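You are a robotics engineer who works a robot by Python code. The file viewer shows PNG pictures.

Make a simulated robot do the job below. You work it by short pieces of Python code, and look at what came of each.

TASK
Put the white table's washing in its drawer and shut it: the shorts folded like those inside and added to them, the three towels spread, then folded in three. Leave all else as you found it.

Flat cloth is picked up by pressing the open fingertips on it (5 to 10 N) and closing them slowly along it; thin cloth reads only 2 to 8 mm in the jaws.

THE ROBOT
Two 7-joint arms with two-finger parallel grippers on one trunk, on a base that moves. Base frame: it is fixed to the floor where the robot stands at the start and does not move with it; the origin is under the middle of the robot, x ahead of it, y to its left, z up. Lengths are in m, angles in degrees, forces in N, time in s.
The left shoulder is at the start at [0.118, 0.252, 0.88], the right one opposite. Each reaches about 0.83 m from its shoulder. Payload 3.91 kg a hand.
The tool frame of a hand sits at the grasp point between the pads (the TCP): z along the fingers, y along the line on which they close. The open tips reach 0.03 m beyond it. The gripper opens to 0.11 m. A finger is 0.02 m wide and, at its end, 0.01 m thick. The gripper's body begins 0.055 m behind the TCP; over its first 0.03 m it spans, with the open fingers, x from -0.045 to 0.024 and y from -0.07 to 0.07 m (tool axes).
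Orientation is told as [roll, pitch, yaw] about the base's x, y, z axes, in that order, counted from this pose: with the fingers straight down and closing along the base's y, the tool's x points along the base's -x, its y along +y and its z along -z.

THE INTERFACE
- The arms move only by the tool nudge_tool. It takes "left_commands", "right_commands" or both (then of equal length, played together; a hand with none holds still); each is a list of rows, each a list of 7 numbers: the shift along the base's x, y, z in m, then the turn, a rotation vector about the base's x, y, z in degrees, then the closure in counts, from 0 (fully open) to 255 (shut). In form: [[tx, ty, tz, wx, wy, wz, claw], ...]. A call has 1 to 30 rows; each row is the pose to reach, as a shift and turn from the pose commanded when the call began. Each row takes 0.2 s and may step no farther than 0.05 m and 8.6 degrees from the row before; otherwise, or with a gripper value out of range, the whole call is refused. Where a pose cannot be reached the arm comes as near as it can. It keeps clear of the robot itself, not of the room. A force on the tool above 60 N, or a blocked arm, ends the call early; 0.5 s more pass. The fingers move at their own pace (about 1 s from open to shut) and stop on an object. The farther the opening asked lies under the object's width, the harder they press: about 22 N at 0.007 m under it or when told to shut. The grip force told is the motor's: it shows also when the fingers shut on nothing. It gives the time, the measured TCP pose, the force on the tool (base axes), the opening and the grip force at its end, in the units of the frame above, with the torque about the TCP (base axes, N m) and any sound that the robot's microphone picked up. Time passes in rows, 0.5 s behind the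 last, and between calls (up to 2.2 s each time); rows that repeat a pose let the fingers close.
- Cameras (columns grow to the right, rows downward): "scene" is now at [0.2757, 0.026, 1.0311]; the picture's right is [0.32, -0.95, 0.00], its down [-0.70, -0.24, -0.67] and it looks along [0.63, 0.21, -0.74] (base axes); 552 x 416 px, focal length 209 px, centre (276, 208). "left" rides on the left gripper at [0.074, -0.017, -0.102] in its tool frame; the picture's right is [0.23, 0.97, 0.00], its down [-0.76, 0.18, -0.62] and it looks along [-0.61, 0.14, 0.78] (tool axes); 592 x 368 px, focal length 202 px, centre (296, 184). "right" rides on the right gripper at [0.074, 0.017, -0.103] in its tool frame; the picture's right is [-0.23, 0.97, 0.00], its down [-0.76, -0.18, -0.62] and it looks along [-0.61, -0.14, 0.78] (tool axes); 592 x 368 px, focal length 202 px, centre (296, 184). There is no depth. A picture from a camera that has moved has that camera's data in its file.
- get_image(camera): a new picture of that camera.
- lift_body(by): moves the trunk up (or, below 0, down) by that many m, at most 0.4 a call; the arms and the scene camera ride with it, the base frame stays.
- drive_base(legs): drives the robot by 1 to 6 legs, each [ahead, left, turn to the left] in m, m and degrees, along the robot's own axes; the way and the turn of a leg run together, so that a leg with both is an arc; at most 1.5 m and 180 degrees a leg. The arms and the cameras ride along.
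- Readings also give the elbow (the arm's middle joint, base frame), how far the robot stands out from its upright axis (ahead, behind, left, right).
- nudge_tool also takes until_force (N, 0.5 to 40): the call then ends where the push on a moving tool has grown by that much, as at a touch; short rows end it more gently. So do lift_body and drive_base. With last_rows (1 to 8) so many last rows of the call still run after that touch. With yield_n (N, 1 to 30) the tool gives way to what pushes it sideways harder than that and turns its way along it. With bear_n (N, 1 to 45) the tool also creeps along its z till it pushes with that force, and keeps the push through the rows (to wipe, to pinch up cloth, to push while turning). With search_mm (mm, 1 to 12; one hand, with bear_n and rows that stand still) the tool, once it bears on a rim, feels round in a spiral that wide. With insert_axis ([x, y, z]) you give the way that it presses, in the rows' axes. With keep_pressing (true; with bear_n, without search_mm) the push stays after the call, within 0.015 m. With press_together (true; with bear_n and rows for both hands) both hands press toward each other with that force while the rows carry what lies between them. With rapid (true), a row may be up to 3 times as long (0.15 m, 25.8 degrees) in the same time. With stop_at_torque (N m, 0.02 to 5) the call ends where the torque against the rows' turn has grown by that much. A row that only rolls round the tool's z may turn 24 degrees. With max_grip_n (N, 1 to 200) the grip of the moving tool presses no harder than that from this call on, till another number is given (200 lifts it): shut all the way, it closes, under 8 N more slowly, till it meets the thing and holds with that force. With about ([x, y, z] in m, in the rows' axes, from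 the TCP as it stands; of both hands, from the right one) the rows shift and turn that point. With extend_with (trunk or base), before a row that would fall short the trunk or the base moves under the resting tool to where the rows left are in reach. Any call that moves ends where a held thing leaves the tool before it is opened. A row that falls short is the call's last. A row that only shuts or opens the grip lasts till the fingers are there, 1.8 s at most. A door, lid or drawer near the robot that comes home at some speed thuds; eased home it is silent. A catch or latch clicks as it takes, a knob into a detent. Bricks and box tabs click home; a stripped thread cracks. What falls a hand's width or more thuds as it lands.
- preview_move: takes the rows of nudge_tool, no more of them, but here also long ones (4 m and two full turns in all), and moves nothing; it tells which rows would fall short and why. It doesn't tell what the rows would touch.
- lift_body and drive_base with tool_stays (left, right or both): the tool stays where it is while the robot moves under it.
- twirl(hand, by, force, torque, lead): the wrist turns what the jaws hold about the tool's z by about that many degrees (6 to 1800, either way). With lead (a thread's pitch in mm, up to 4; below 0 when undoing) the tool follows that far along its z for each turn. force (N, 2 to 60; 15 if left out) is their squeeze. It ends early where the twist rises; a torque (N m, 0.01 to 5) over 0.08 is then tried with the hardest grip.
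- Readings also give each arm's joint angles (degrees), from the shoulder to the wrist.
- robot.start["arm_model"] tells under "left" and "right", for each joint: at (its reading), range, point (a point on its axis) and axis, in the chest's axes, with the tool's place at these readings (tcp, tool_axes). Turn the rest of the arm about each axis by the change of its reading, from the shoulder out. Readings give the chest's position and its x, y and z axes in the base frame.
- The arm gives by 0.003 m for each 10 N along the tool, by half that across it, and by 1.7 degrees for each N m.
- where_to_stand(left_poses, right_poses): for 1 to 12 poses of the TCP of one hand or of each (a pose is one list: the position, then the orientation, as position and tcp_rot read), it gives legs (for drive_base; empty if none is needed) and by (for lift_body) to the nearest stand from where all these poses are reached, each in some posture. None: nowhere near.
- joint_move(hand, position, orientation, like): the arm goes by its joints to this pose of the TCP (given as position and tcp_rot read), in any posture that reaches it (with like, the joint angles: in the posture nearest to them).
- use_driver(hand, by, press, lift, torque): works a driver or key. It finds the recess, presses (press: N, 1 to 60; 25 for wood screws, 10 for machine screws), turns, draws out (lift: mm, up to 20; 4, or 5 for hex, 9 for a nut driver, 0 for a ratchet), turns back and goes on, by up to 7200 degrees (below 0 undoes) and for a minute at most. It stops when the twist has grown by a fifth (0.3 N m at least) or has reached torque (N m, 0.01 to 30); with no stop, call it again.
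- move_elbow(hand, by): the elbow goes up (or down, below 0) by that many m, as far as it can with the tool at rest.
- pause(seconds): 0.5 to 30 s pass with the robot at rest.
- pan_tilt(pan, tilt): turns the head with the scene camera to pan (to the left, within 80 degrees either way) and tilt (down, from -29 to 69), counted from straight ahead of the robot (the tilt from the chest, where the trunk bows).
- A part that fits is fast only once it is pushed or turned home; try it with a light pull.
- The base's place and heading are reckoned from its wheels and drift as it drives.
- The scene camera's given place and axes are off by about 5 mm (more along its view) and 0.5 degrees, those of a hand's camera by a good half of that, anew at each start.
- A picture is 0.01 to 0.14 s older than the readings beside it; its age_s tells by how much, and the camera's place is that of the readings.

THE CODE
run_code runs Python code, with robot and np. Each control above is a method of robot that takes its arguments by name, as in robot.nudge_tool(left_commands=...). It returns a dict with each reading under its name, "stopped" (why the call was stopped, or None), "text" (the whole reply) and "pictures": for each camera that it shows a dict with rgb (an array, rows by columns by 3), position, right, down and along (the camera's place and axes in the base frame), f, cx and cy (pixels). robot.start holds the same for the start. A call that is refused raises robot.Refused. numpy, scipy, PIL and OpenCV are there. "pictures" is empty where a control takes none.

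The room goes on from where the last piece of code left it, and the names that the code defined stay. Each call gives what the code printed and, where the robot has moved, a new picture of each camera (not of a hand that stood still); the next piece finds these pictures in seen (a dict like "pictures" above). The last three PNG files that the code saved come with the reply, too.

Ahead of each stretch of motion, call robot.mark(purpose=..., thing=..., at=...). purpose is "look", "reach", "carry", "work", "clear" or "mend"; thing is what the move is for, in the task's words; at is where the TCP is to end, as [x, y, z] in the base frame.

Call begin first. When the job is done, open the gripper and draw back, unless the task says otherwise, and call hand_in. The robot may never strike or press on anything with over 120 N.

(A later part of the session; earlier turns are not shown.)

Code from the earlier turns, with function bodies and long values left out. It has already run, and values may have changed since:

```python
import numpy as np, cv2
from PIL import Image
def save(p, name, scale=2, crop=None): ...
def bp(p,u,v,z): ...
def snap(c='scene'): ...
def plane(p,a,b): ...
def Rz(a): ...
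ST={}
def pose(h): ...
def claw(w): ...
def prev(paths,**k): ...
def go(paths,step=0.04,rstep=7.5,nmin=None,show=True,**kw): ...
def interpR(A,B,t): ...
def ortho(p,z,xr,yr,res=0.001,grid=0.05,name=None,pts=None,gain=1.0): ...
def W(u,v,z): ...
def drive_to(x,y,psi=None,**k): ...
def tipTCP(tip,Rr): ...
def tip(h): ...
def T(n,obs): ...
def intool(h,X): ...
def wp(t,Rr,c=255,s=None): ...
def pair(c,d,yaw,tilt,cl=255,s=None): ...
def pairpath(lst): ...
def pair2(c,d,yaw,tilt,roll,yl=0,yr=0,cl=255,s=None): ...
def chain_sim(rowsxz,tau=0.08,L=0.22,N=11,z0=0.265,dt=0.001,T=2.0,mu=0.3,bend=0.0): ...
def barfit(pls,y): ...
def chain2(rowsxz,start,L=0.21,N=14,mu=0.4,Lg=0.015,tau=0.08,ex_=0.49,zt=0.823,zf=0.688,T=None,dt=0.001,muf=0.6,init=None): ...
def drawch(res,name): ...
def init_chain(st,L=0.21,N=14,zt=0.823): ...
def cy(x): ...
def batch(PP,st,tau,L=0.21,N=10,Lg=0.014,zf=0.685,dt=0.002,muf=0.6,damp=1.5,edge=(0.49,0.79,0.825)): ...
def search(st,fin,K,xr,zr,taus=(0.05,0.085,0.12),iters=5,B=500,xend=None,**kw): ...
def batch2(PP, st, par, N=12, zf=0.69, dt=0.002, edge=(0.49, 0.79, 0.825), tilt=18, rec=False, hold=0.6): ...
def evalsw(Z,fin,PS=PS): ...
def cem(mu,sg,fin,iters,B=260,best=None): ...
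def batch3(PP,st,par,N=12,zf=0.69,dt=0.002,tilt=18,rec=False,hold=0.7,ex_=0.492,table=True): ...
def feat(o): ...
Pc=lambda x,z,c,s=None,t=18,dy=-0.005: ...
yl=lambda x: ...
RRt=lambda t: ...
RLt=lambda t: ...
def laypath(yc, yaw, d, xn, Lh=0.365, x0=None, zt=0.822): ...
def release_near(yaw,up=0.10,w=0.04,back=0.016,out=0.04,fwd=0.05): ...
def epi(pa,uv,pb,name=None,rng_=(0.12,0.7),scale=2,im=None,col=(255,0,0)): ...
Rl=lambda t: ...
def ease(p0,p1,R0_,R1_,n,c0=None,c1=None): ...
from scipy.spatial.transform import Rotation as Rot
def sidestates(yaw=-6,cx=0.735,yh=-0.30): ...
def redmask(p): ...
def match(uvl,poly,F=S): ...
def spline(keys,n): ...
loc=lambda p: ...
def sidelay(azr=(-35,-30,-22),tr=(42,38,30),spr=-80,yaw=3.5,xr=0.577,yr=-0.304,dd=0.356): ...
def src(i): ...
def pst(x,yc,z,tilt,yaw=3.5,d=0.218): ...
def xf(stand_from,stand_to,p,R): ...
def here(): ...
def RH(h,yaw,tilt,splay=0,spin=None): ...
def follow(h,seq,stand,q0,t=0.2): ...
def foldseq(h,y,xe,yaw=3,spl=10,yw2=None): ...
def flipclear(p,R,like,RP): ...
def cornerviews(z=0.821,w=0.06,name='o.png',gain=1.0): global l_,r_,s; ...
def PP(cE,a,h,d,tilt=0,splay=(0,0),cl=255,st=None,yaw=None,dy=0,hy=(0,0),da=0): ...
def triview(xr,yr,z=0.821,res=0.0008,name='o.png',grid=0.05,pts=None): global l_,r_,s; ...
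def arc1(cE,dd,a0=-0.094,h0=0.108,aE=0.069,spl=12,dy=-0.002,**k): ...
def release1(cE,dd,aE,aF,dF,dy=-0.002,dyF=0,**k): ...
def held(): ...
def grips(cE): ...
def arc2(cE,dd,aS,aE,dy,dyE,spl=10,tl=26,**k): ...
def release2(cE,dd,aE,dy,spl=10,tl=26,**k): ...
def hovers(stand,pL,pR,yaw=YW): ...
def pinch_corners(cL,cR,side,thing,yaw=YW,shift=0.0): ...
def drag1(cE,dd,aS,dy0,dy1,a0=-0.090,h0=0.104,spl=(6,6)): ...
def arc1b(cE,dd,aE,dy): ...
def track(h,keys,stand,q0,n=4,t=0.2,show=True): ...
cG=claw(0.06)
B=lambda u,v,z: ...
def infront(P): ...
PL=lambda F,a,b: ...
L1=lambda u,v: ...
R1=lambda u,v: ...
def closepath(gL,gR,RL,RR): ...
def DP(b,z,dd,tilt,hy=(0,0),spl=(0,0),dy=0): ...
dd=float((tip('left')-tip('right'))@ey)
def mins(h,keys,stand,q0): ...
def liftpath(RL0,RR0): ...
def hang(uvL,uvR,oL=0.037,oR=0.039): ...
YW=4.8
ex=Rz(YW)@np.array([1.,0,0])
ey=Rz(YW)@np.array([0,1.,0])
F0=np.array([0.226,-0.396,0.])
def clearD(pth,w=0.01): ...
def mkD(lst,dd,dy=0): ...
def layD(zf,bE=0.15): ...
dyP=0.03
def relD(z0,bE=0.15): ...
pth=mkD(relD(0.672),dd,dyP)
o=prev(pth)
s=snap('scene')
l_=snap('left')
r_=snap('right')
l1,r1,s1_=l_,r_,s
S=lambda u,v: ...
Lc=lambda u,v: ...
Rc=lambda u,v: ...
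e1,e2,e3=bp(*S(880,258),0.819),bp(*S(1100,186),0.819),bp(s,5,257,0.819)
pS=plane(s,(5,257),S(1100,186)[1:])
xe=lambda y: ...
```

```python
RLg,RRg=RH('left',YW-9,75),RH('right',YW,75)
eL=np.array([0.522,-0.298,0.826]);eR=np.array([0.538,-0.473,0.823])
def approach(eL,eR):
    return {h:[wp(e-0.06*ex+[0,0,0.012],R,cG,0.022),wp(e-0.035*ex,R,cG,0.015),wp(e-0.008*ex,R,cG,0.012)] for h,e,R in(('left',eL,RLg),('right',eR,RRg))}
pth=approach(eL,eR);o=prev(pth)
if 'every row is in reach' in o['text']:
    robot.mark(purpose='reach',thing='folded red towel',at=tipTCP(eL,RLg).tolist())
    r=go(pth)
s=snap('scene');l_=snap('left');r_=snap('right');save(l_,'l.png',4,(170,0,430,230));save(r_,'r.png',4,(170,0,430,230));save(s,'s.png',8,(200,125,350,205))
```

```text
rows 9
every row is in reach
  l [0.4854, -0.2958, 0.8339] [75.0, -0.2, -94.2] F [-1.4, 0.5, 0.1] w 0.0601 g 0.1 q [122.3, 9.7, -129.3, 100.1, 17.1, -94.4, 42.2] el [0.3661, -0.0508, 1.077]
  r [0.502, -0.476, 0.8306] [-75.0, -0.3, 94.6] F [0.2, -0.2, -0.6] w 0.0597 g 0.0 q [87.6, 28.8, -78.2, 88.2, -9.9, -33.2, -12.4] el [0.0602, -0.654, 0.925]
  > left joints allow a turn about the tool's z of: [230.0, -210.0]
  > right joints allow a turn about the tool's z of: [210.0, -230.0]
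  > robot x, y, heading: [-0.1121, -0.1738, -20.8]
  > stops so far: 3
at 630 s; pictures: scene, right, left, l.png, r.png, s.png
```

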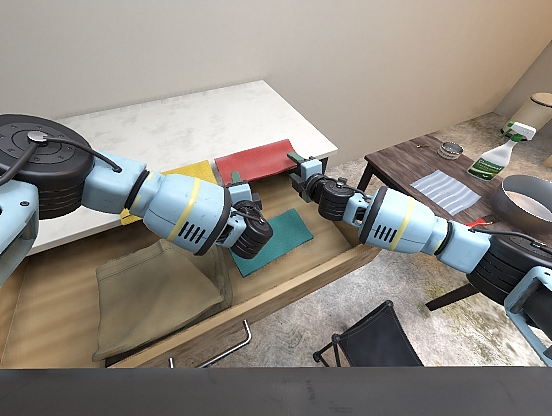

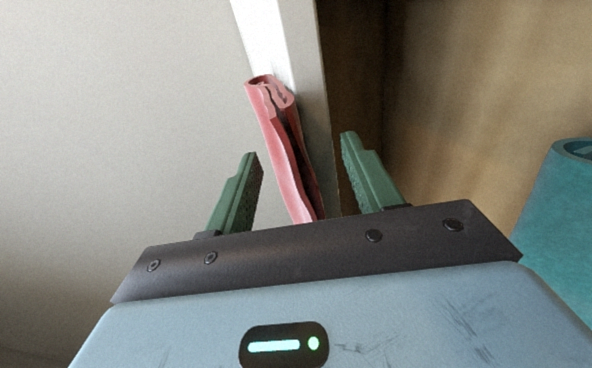

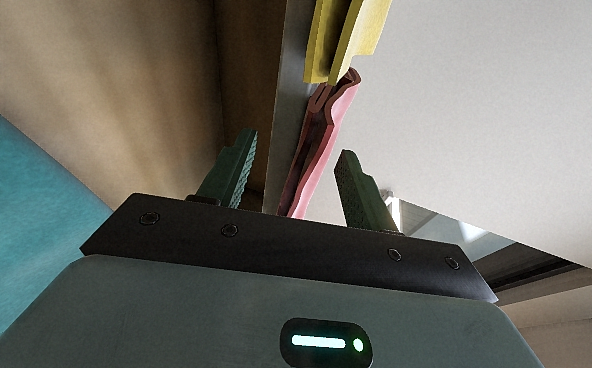

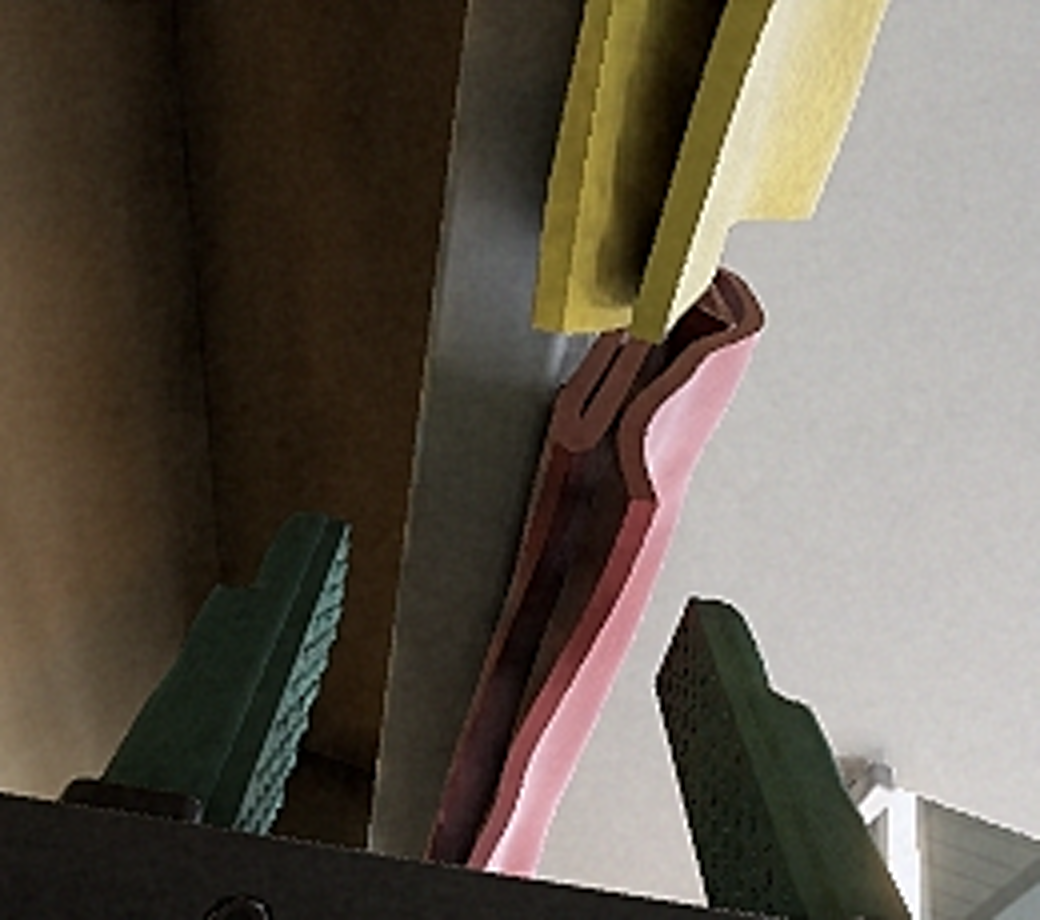

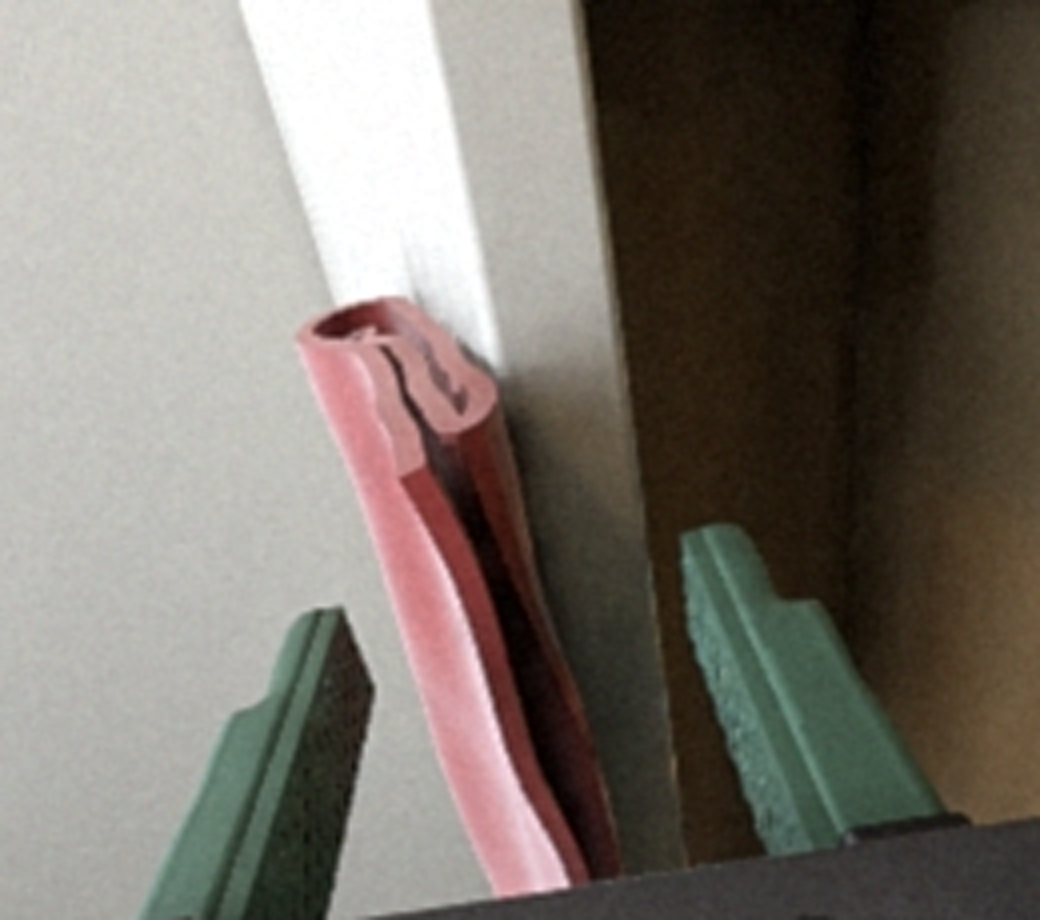

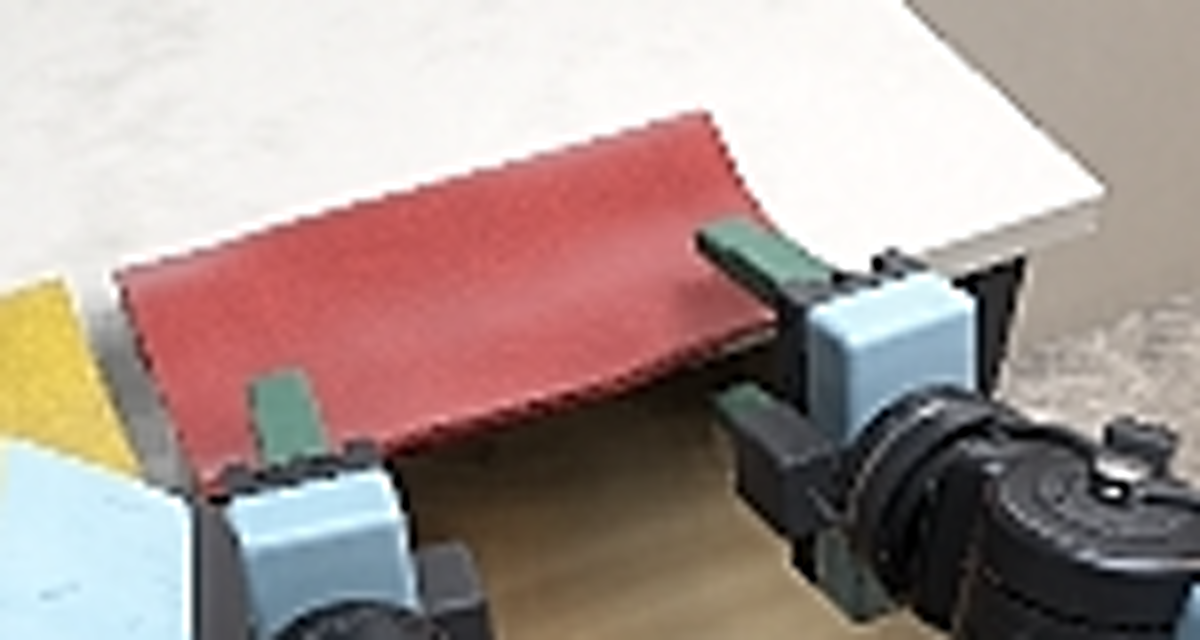

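```python
L1=lambda u,v:(l1,250+u/6,70+v/6);R1=lambda u,v:(r1,200+u/5,v/5);Lc=lambda u,v:(l_,170+u/4,v/4);Rc=lambda u,v:(r_,170+u/4,v/4)
for nm,h,o_ in[('L crease','left',[L1(315,222),Lc(570,447)]),('L top','left',[L1(357,256),Lc(642,497)]),
             ('R crease','right',[R1(447,77),Rc(460,430)]),('R top','right',[R1(415,90),Rc(412,473)])]:
    X=T(nm,o_);print('    tool',intool(h,X))
print('low edge',barfit([PL(L1,(258,10),(135,850)),PL(Lc,(466,10),(372,830))],-0.298),barfit([PL(R1,(527,10),(655,950)),PL(Rc,(582,10),(683,850))],-0.473))
print('top edge R',barfit([PL(R1,(432,5),(440,70)),PL(Rc,(430,10),(500,360))],-0.53))
print(tip('left'),tip('right'))
```

```text
L crease [ 0.5142 -0.2649  0.8291] [[-0.2, 0.3], [0.3, -0.6]]
    tool [0.033  0.0023 0.0268]
L top [ 0.5065 -0.2654  0.8426] [[-0.3, 0.5], [0.5, -0.9]]
    tool [0.0318 0.0134 0.0159]
R crease [ 0.5189 -0.5124  0.8226] [[-1.5, -1.2], [2.3, 1.6]]
    tool [0.0377 0.0039 0.0155]
R top [ 0.5128 -0.5117  0.8319] [[-0.9, -0.8], [1.5, 1.0]]
    tool [ 0.0365 -0.0035  0.0072]
low edge (array([0.5441, 0.7949]), array([0., 0.])) (array([0.535, 0.792]), array([0., 0.]))
top edge R (array([0.5384, 0.8117]), array([0., 0.]))
[ 0.51429797 -0.29794931  0.82613548] [ 0.53088117 -0.47363549  0.82283554]
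at 630 s; pictures: none, as the robot has not moved
```

```python
gL=np.array([0.532,-0.298,0.831]);gR=np.array([0.5335,-0.4735,0.823])
P=closepath(gL,gR,RLg,RRg)
r=go(P)
s=snap('scene');l_=snap('left');r_=snap('right');save(l_,'l.png',5,(210,40,400,220));save(r_,'r.png',5,(210,40,400,220))
```

```text
l [0.5029, -0.2962, 0.8388] [74.9, 0.2, -94.1] F [-1.1, 0.4, 0.2] w 0.0078 g 10.6 q [121.6, 11.6, -127.1, 98.0, 15.8, -92.1, 38.7] el [0.3692, -0.0409, 1.0739]
  r [0.5048, -0.4756, 0.8312] [-75.3, -0.1, 94.6] F [0.9, -0.4, 0.5] w 0.0074 g 13.9 q [87.7, 28.3, -78.0, 87.5, -10.2, -32.9, -12.4] el [0.0621, -0.652, 0.9239]
  > left joints allow a turn about the tool's z of: [230.0, -210.0]
  > right joints allow a turn about the tool's z of: [210.0, -230.0]
  > robot x, y, heading: [-0.1121, -0.1738, -20.8]
  > stops so far: 3
at 642 s; pictures: scene, right, left, l.png, r.png
```

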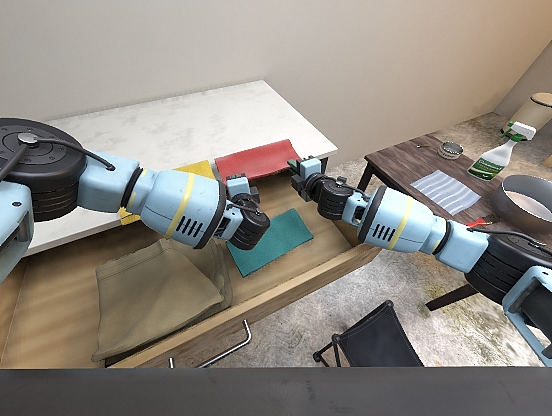

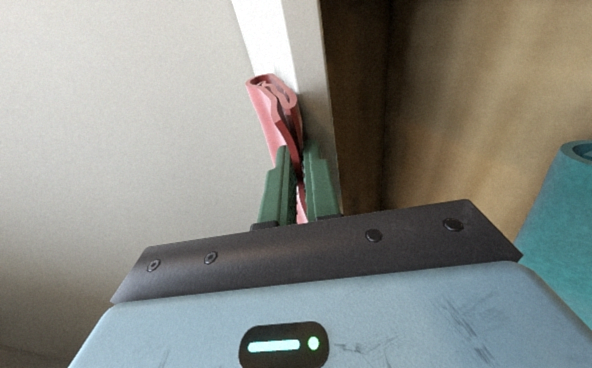

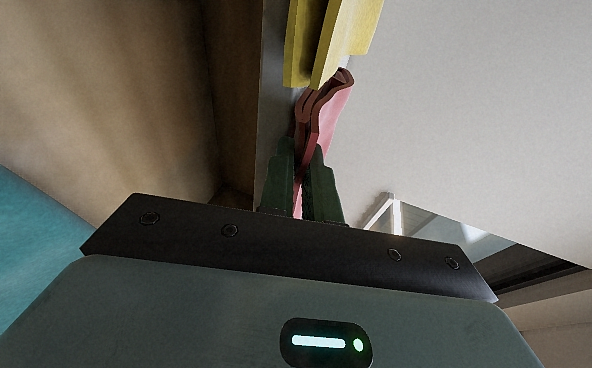

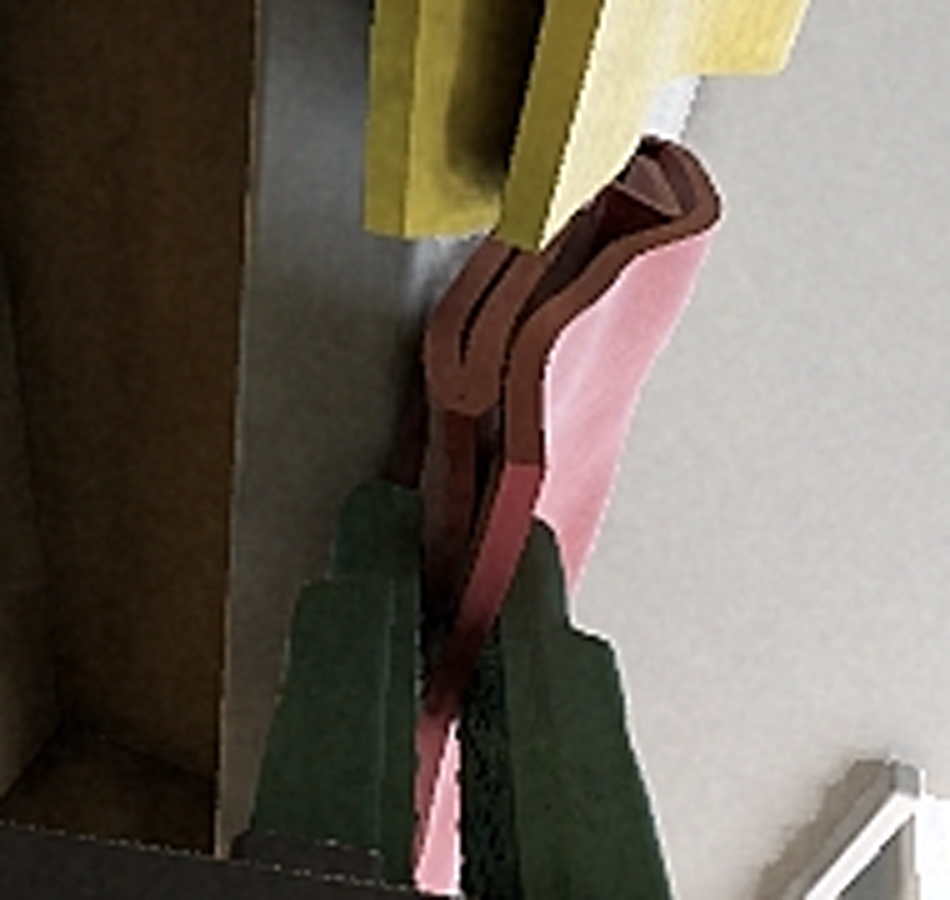

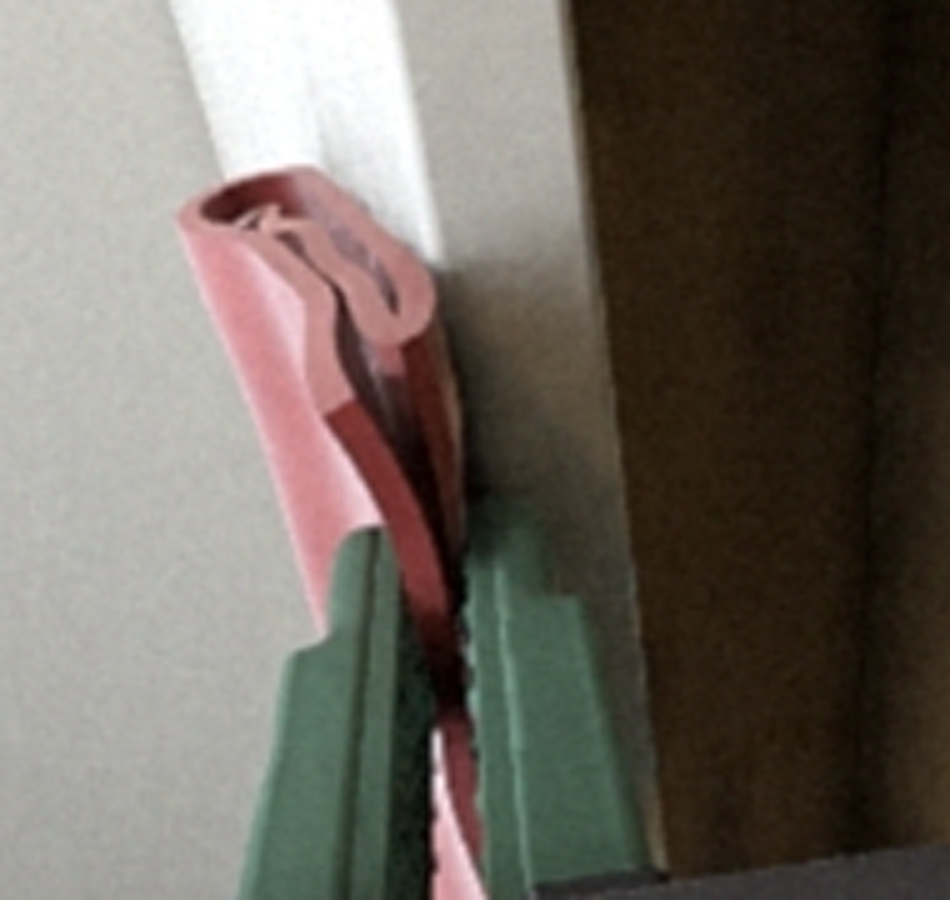

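```python
def Rg(R,t,t0=75,yaw=0): return Rz(yaw)@Rot.from_rotvec(ey*np.radians(t0-t)).as_matrix()@R
def liftpath2(t0=75,last=((-0.03,0.135,50,0.018),)):
    tl,tr=tip('left'),tip('right');zc=0.826;P={'left':[],'right':[]}
    for a,h,t,st in[(0.0,0.014,73,0.008),(0.008,0.05,68,0.014),(0.025,0.10,59,0.018),(0.012,0.132,53,0.018),*last]:
        for hnd,p0,R in(('left',tl,RLg),('right',tr,RRg)):
            f=min(1,h/0.1);p=p0+ex*a;p[2]=p0[2]*(1-f)+zc*f+h
            P[hnd].append(wp(p,Rg(R,t,t0),255,st))
    return P
def mkD2(lst,dy,yaw=3,t0=75):
    P={'left':[],'right':[]}
    for b,z,t,cl,st in lst:
        c=F0+ex*b+ey*dy+[0,0,z];v=Rz(yaw)@(ey*dd/2+ex*daG/2)
        P['left'].append(wp(c+v,Rg(RLg,t,t0,yaw),cl,st));P['right'].append(wp(c-v,Rg(RRg,t,t0,yaw),cl,st))
    return P
dd=float((tip('left')-tip('right'))@ey);daG=0.008;print(dd,(tip('left')-tip('right'))@ex)
def layD2(zE,bE): return [(0.19,0.91,50,255,0.025),(0.195,zE+0.145,50,255,0.025),(bE+0.09,zE+0.112,52,255,0.018),(bE+0.098,zE+0.098,52,255,0.012),(bE+0.086,zE+0.083,49,255,0.011),
                          (bE+0.061,zE+0.063,43,255,0.013),(bE+0.033,zE+0.036,34,255,0.014),(bE+0.010,zE+0.013,27,255,0.013),(bE,zE,23,255,0.01)]
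p1=liftpath2();o=prev(p1)
p2=mkD2(layD2(0.690,0.142),0.031);clearD(p2)
track('left',[(w[0]+0.03*w[1][:,2],w[1]) for w in p1['left'][::2]+p2['left'][::2]],here(),ST['left_joint angles'])
if 'every row is in reach' in o['text']:
    robot.mark(purpose='carry',thing='folded red towel, into the drawer',at=p2['left'][-1][0].tolist())
    r=go(p1)
s=snap('scene');l_=snap('left');r_=snap('right');save(l_,'l.png',4,(130,0,400,220));save(r_,'r.png',4,(200,0,470,220))
```

```text
0.17456370418957348 0.012720233296510277
rows 15
every row is in reach
front, table, right wall, shorts
   0.148 0.106 0.163 0.198
   0.093 0.069 0.099 0.129
   0.09 0.033 0.064 0.095
   0.09 0.025 0.052 0.082
   0.078 0.037 0.045 0.074
   0.058 0.067 0.04 0.067
   0.041 0.088 0.034 0.058
   0.027 0.097 0.031 0.05
   0.022 0.1 0.03 0.046
    [ 0.557 -0.296  0.926] [ 133   22 -112  101   37  -82   21] e0.0000 m33 el [0.38 0.01 1.14]
    [ 0.502 -0.301  0.961] [ 136   23 -104  107   51  -87   18] e0.0000 m28 el [0.37 0.02 1.16]
    [ 0.405 -0.262  0.91 ] [ 134   21 -108  126   49 -100   39] e0.0000 m15 el [0.37 0.01 1.14]
    [ 0.447 -0.259  0.802] [ 124   19 -120  116   33  -92   41] e0.0000 m23 el [0.38 0.   1.08]
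    [ 0.443 -0.259  0.773] [ 119   20 -119  114   32  -90   41] e0.0000 m25 el [0.38 0.01 1.06]
    [ 0.39  -0.263  0.726] [ 114   22 -115  114   39  -84   40] e0.0000 m30 el [0.38 0.01 1.03]
    [ 0.357 -0.266  0.69 ] [ 109   23 -112  112   44  -77   37] e0.0000 m32 el [0.37 0.02 1.  ]
  l [0.4783, -0.2976, 0.9801] [50.4, -3.7, -93.8] F [-1.2, 0.3, -0.2] w 0.0078 g 10.7 q [139.4, 21.6, -108.8, 107.3, 52.9, -83.6, 20.2] el [0.3641, 0.0169, 1.1781]
  r [0.4804, -0.4778, 0.9795] [-49.8, -0.2, 95.2] F [-0.2, -0.1, -0.6] w 0.007 g 13.2 q [124.7, 31.6, -92.5, 95.8, 56.8, -52.4, -38.6] el [0.0922, -0.681, 1.1051]
  > left joints allow a turn about the tool's z of: [210.0, -230.0]
  > right joints allow a turn about the tool's z of: [270.0, -170.0]
  > robot x, y, heading: [-0.1121, -0.1738, -20.8]
  > stops so far: 3
at 646 s; pictures: scene, right, left, l.png, r.png
```

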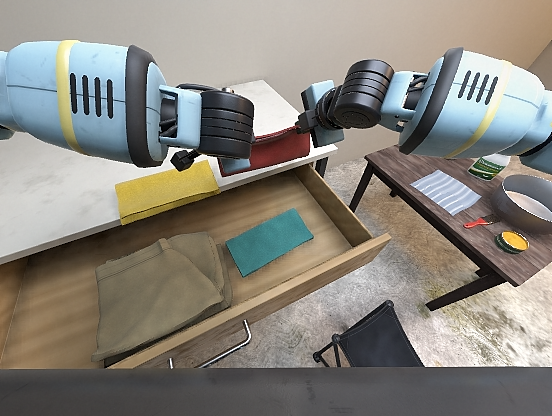

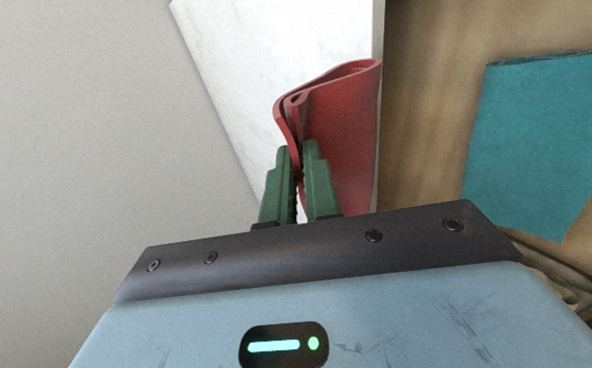

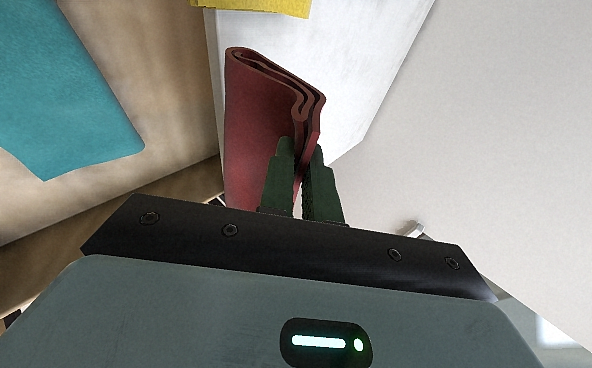

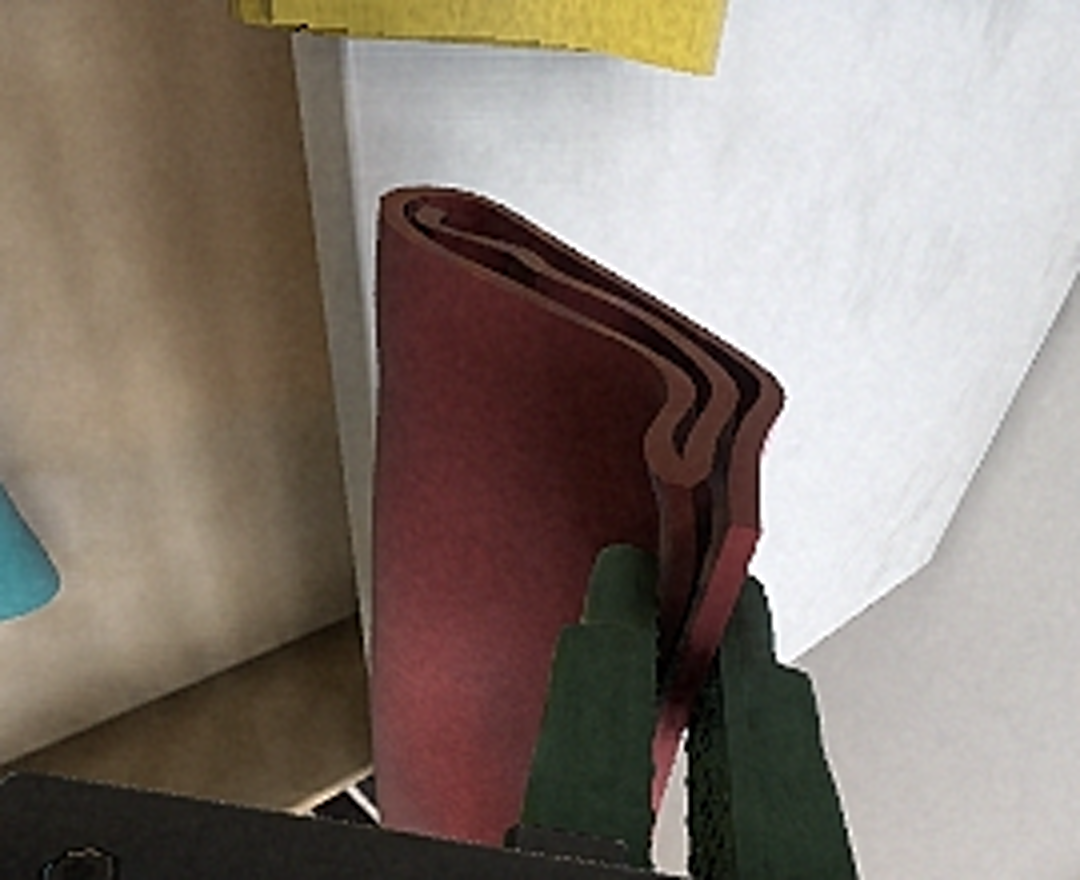

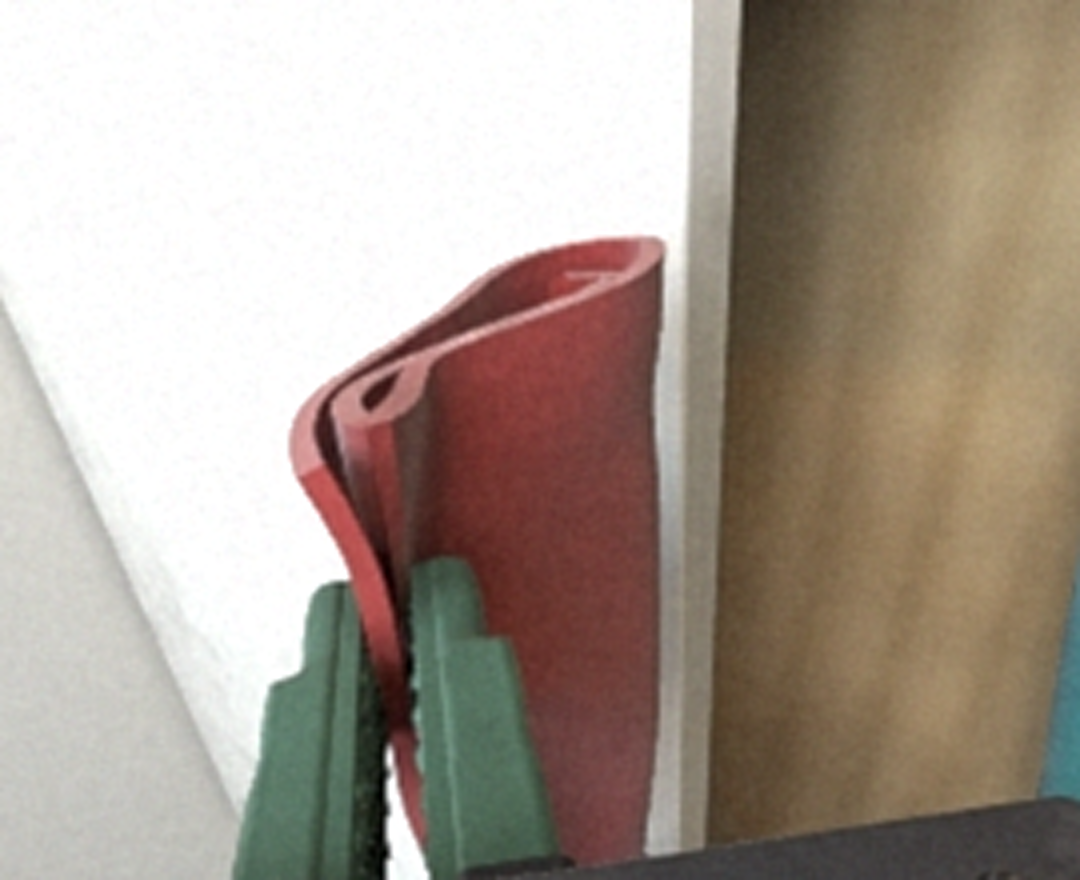

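```python
C=[bp(s,u,v,0.673) for u,v in[(226,243),(293,208),(313,238),(243,277)]];print([((c-F0)@ex).round(3) for c in C],[((c-F0)@ey).round(3) for c in C])
p2=mkD2(layD2(0.690,0.142),0.036);o=prev(p2)
if 'every row is in reach' in o['text']:
    r=go(p2)
s=snap('scene');l_=snap('left');r_=snap('right');save(l_,'l.png',4,(200,40,470,240));save(r_,'r.png',4,(130,40,400,240));save(s,'s.png',4,(190,170,400,330))
```

```text
[np.float64(0.214), np.float64(0.245), np.float64(0.114), np.float64(0.092)] [np.float64(0.164), np.float64(-0.087), np.float64(-0.086), np.float64(0.153)]
rows 27
every row is in reach
  l [0.3451, -0.2588, 0.7173] [23.2, -7.2, -87.4] F [0.0, -1.0, 1.2] w 0.0078 g 10.9 q [113.4, 21.4, -118.2, 112.5, 45.7, -72.8, 41.2] el [0.373, 0.014, 1.0311]
  r [0.3615, -0.4366, 0.7185] [-22.9, 0.3, 97.6] F [0.7, 0.6, 1.8] w 0.007 g 14.2 q [107.7, 27.5, -106.7, 98.3, 53.9, -55.6, -33.5] el [0.099, -0.662, 1.0071]
  > left joints allow a turn about the tool's z of: [230.0, -220.0]
  > right joints allow a turn about the tool's z of: [270.0, -170.0]
  > robot x, y, heading: [-0.1121, -0.1739, -20.8]
  > stops so far: 3
at 652 s; pictures: scene, right, left, l.png, r.png, s.png
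```

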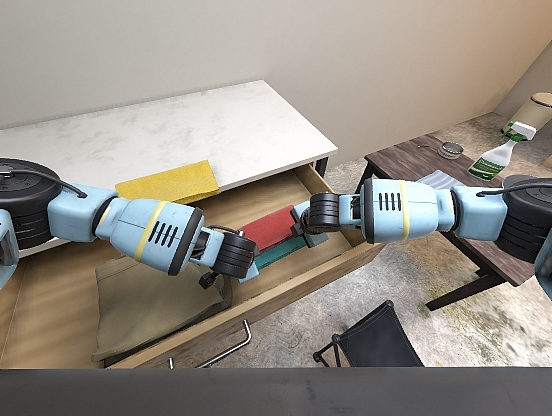

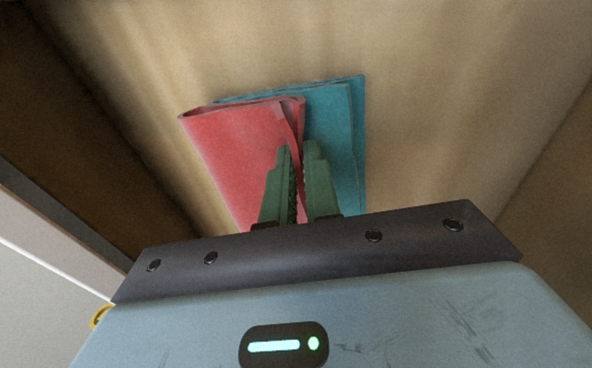

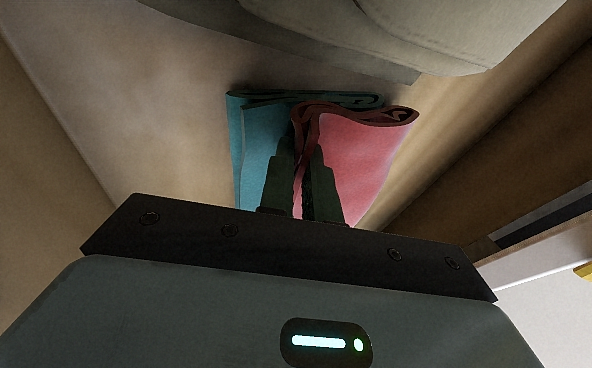

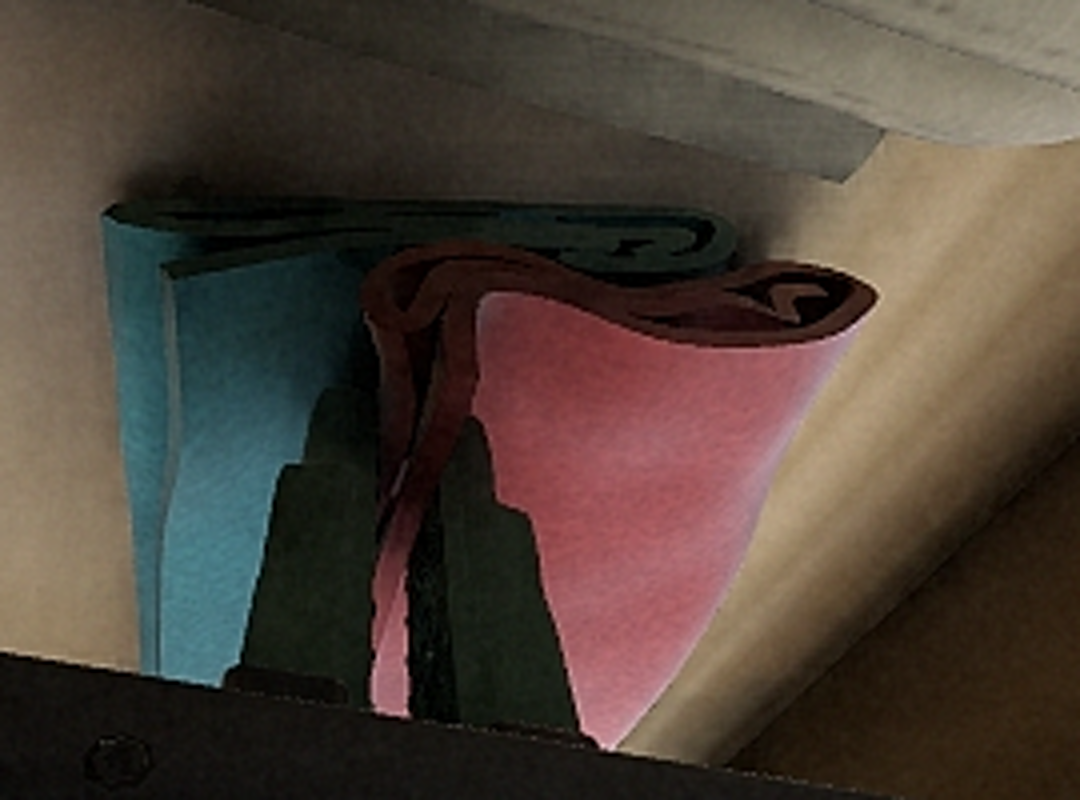

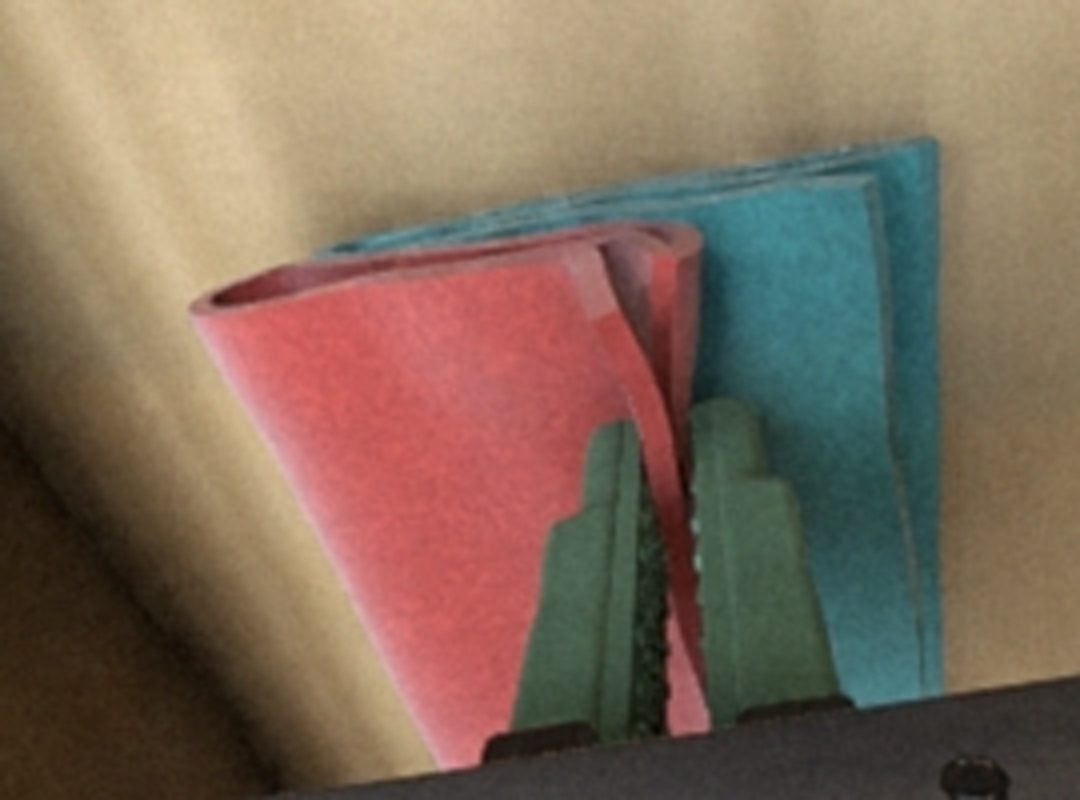

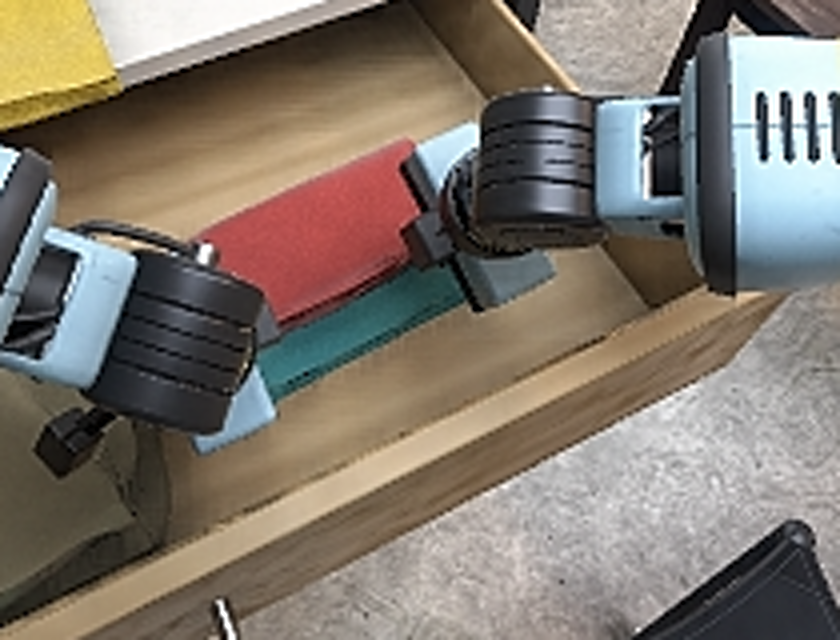

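```python
def relD2(z0,bE):
    c1=claw(0.018);c2=claw(0.026)
    return [(bE-0.003,z0+0.003,21,c1,0.004),(bE-0.008,z0+0.006,18,c2,0.004),(bE-0.018,z0+0.009,14,c2,0.007),(bE-0.027,z0+0.015,10,c2,0.008),(bE-0.027,z0+0.038,10,c2,0.014),(bE-0.008,z0+0.09,17,claw(0.04),0.028)]
pth=mkD2(relD2(0.690,0.142),0.036)
stYp=(-0.10,-0.14,2)
tL,RLx=xf(here(),stYp,[0.415,-0.04,0.875],RH('left',YW,70));tR,RRx=xf(here(),stYp,[0.43,-0.215,0.875],RH('right',YW,70));print(tL,tR)
for h,t_,R_ in(('left',tL,RLx),('right',tR,RRx)):
    w=pth[h][-1];p0=w[0]+0.03*w[1][:,2];pm=(p0+t_)/2;pm[2]=0.85
    pth[h]+=[wp(pm,interpR(w[1],R_,0.45),cG,0.035),wp(t_,R_,cG,0.03)]
clearD(pth,0.03);o=prev(pth)
track('left',[(w[0]+0.03*w[1][:,2],w[1]) for w in pth['left'][4:]],here(),ST['left_joint angles']);track('right',[(w[0]+0.03*w[1][:,2],w[1]) for w in pth['right'][4:]],here(),ST['right_joint angles'])
```

```text
[ 0.40141108 -0.28128421  0.875     ] [ 0.3474238 -0.448423   0.875    ]
front, table, right wall, shorts
   0.026 0.099 0.036 0.046
   0.03 0.099 0.038 0.052
   0.028 0.102 0.041 0.054
   0.03 0.104 0.048 0.056
   0.032 0.104 0.065 0.058
   0.067 0.104 0.104 0.084
   0.085 0.097 0.135 0.139
   0.055 0.093 0.131 0.131
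rows 21
every row is in reach
    [ 0.349 -0.262  0.78 ] [ 123   26 -109  120   62  -76   35] e0.0000 m24 el [0.38 0.04 1.08]
    [ 0.375 -0.272  0.85 ] [ 130   22 -113  128   46  -88   39] e0.0000 m16 el [0.38 0.02 1.12]
    [ 0.401 -0.281  0.875] [ 131   15 -127  130   17 -102   41] e0.0000 m13 el [ 0.37 -0.02  1.12]
    [ 0.364 -0.436  0.78 ] [ 118   29 -102  104   70  -66  -39] e0.0000 m40 el [ 0.1  -0.67  1.06]
    [ 0.356 -0.442  0.85 ] [ 120   35 -101  124   41  -74   -9] e0.0000 m20 el [ 0.08 -0.7   1.07]
    [ 0.347 -0.448  0.875] [ 110   32 -107  132   -1  -97   14] e0.0000 m12 el [ 0.09 -0.68  1.02]
at 652 s; pictures: scene
```

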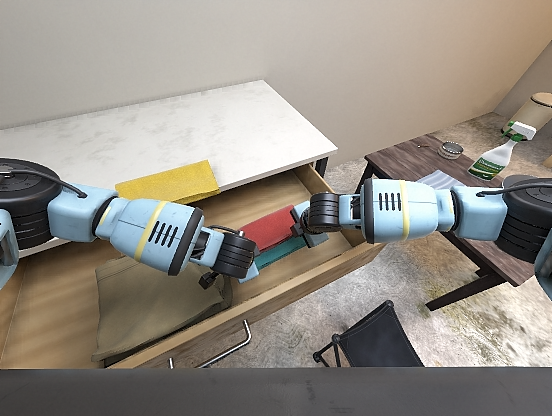

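```python
robot.mark(purpose='clear',thing='folded red towel',at=pth['left'][-1][0].tolist())
r=go(pth)
s=snap('scene');l_=snap('left');r_=snap('right')
Image.fromarray(np.hstack([ortho(p,0.688,(0.25,0.58),(-0.56,-0.16),res=0.0008) for p in(l_,s,r_)])).save('o.png');save(l_,'a.png',2)
if not r['stopped']:
    robot.mark(purpose='reach',thing='folded yellow towel',at=[0.475,-0.04,0.835])
    r=drive_to(*stYp)
    s=snap('scene');l_=snap('left');r_=snap('right');save(s,'s.png',5,(170,140,440,330))
```

```text
l [0.3739, -0.273, 0.8856] [70.1, -0.2, -108.0] F [-1.0, 0.5, 0.2] w 0.0605 g 0.0 q [133.2, 12.5, -129.8, 129.4, 19.0, -100.5, 44.9] el [0.367, -0.0341, 1.137]
  r [0.3202, -0.4399, 0.885] [-70.0, -0.2, 72.1] F [0.6, -0.6, -0.7] w 0.0605 g 0.0 q [110.7, 31.2, -108.6, 131.4, -0.7, -96.2, 15.0] el [0.087, -0.6779, 1.023]
  > left joints allow a turn about the tool's z of: [240.0, -240.0]
  > right joints allow a turn about the tool's z of: [250.0, -230.0]
  > robot x, y, heading: [-0.1121, -0.1738, -20.8]
  > stops so far: 3
  l [0.3862, -0.0378, 0.8849] [70.1, 0.2, -84.7] F [-1.1, 0.2, 0.1] w 0.0605 g 0.0 q [133.2, 12.4, -129.9, 129.3, 19.2, -100.4, 44.6] el [0.2841, 0.178, 1.1369]
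  r [0.4015, -0.2126, 0.885] [-69.9, 0.0, 95.4] F [0.8, -0.6, -0.6] w 0.0605 g 0.0 q [110.7, 31.2, -108.6, 131.4, -0.6, -96.2, 14.9] el [0.2831, -0.5241, 1.023]
  > robot x, y, heading: [-0.1034, -0.1387, 2.7]
  > stops so far: 3
at 659 s; pictures: scene, right, left, o.png, a.png, s.png
```

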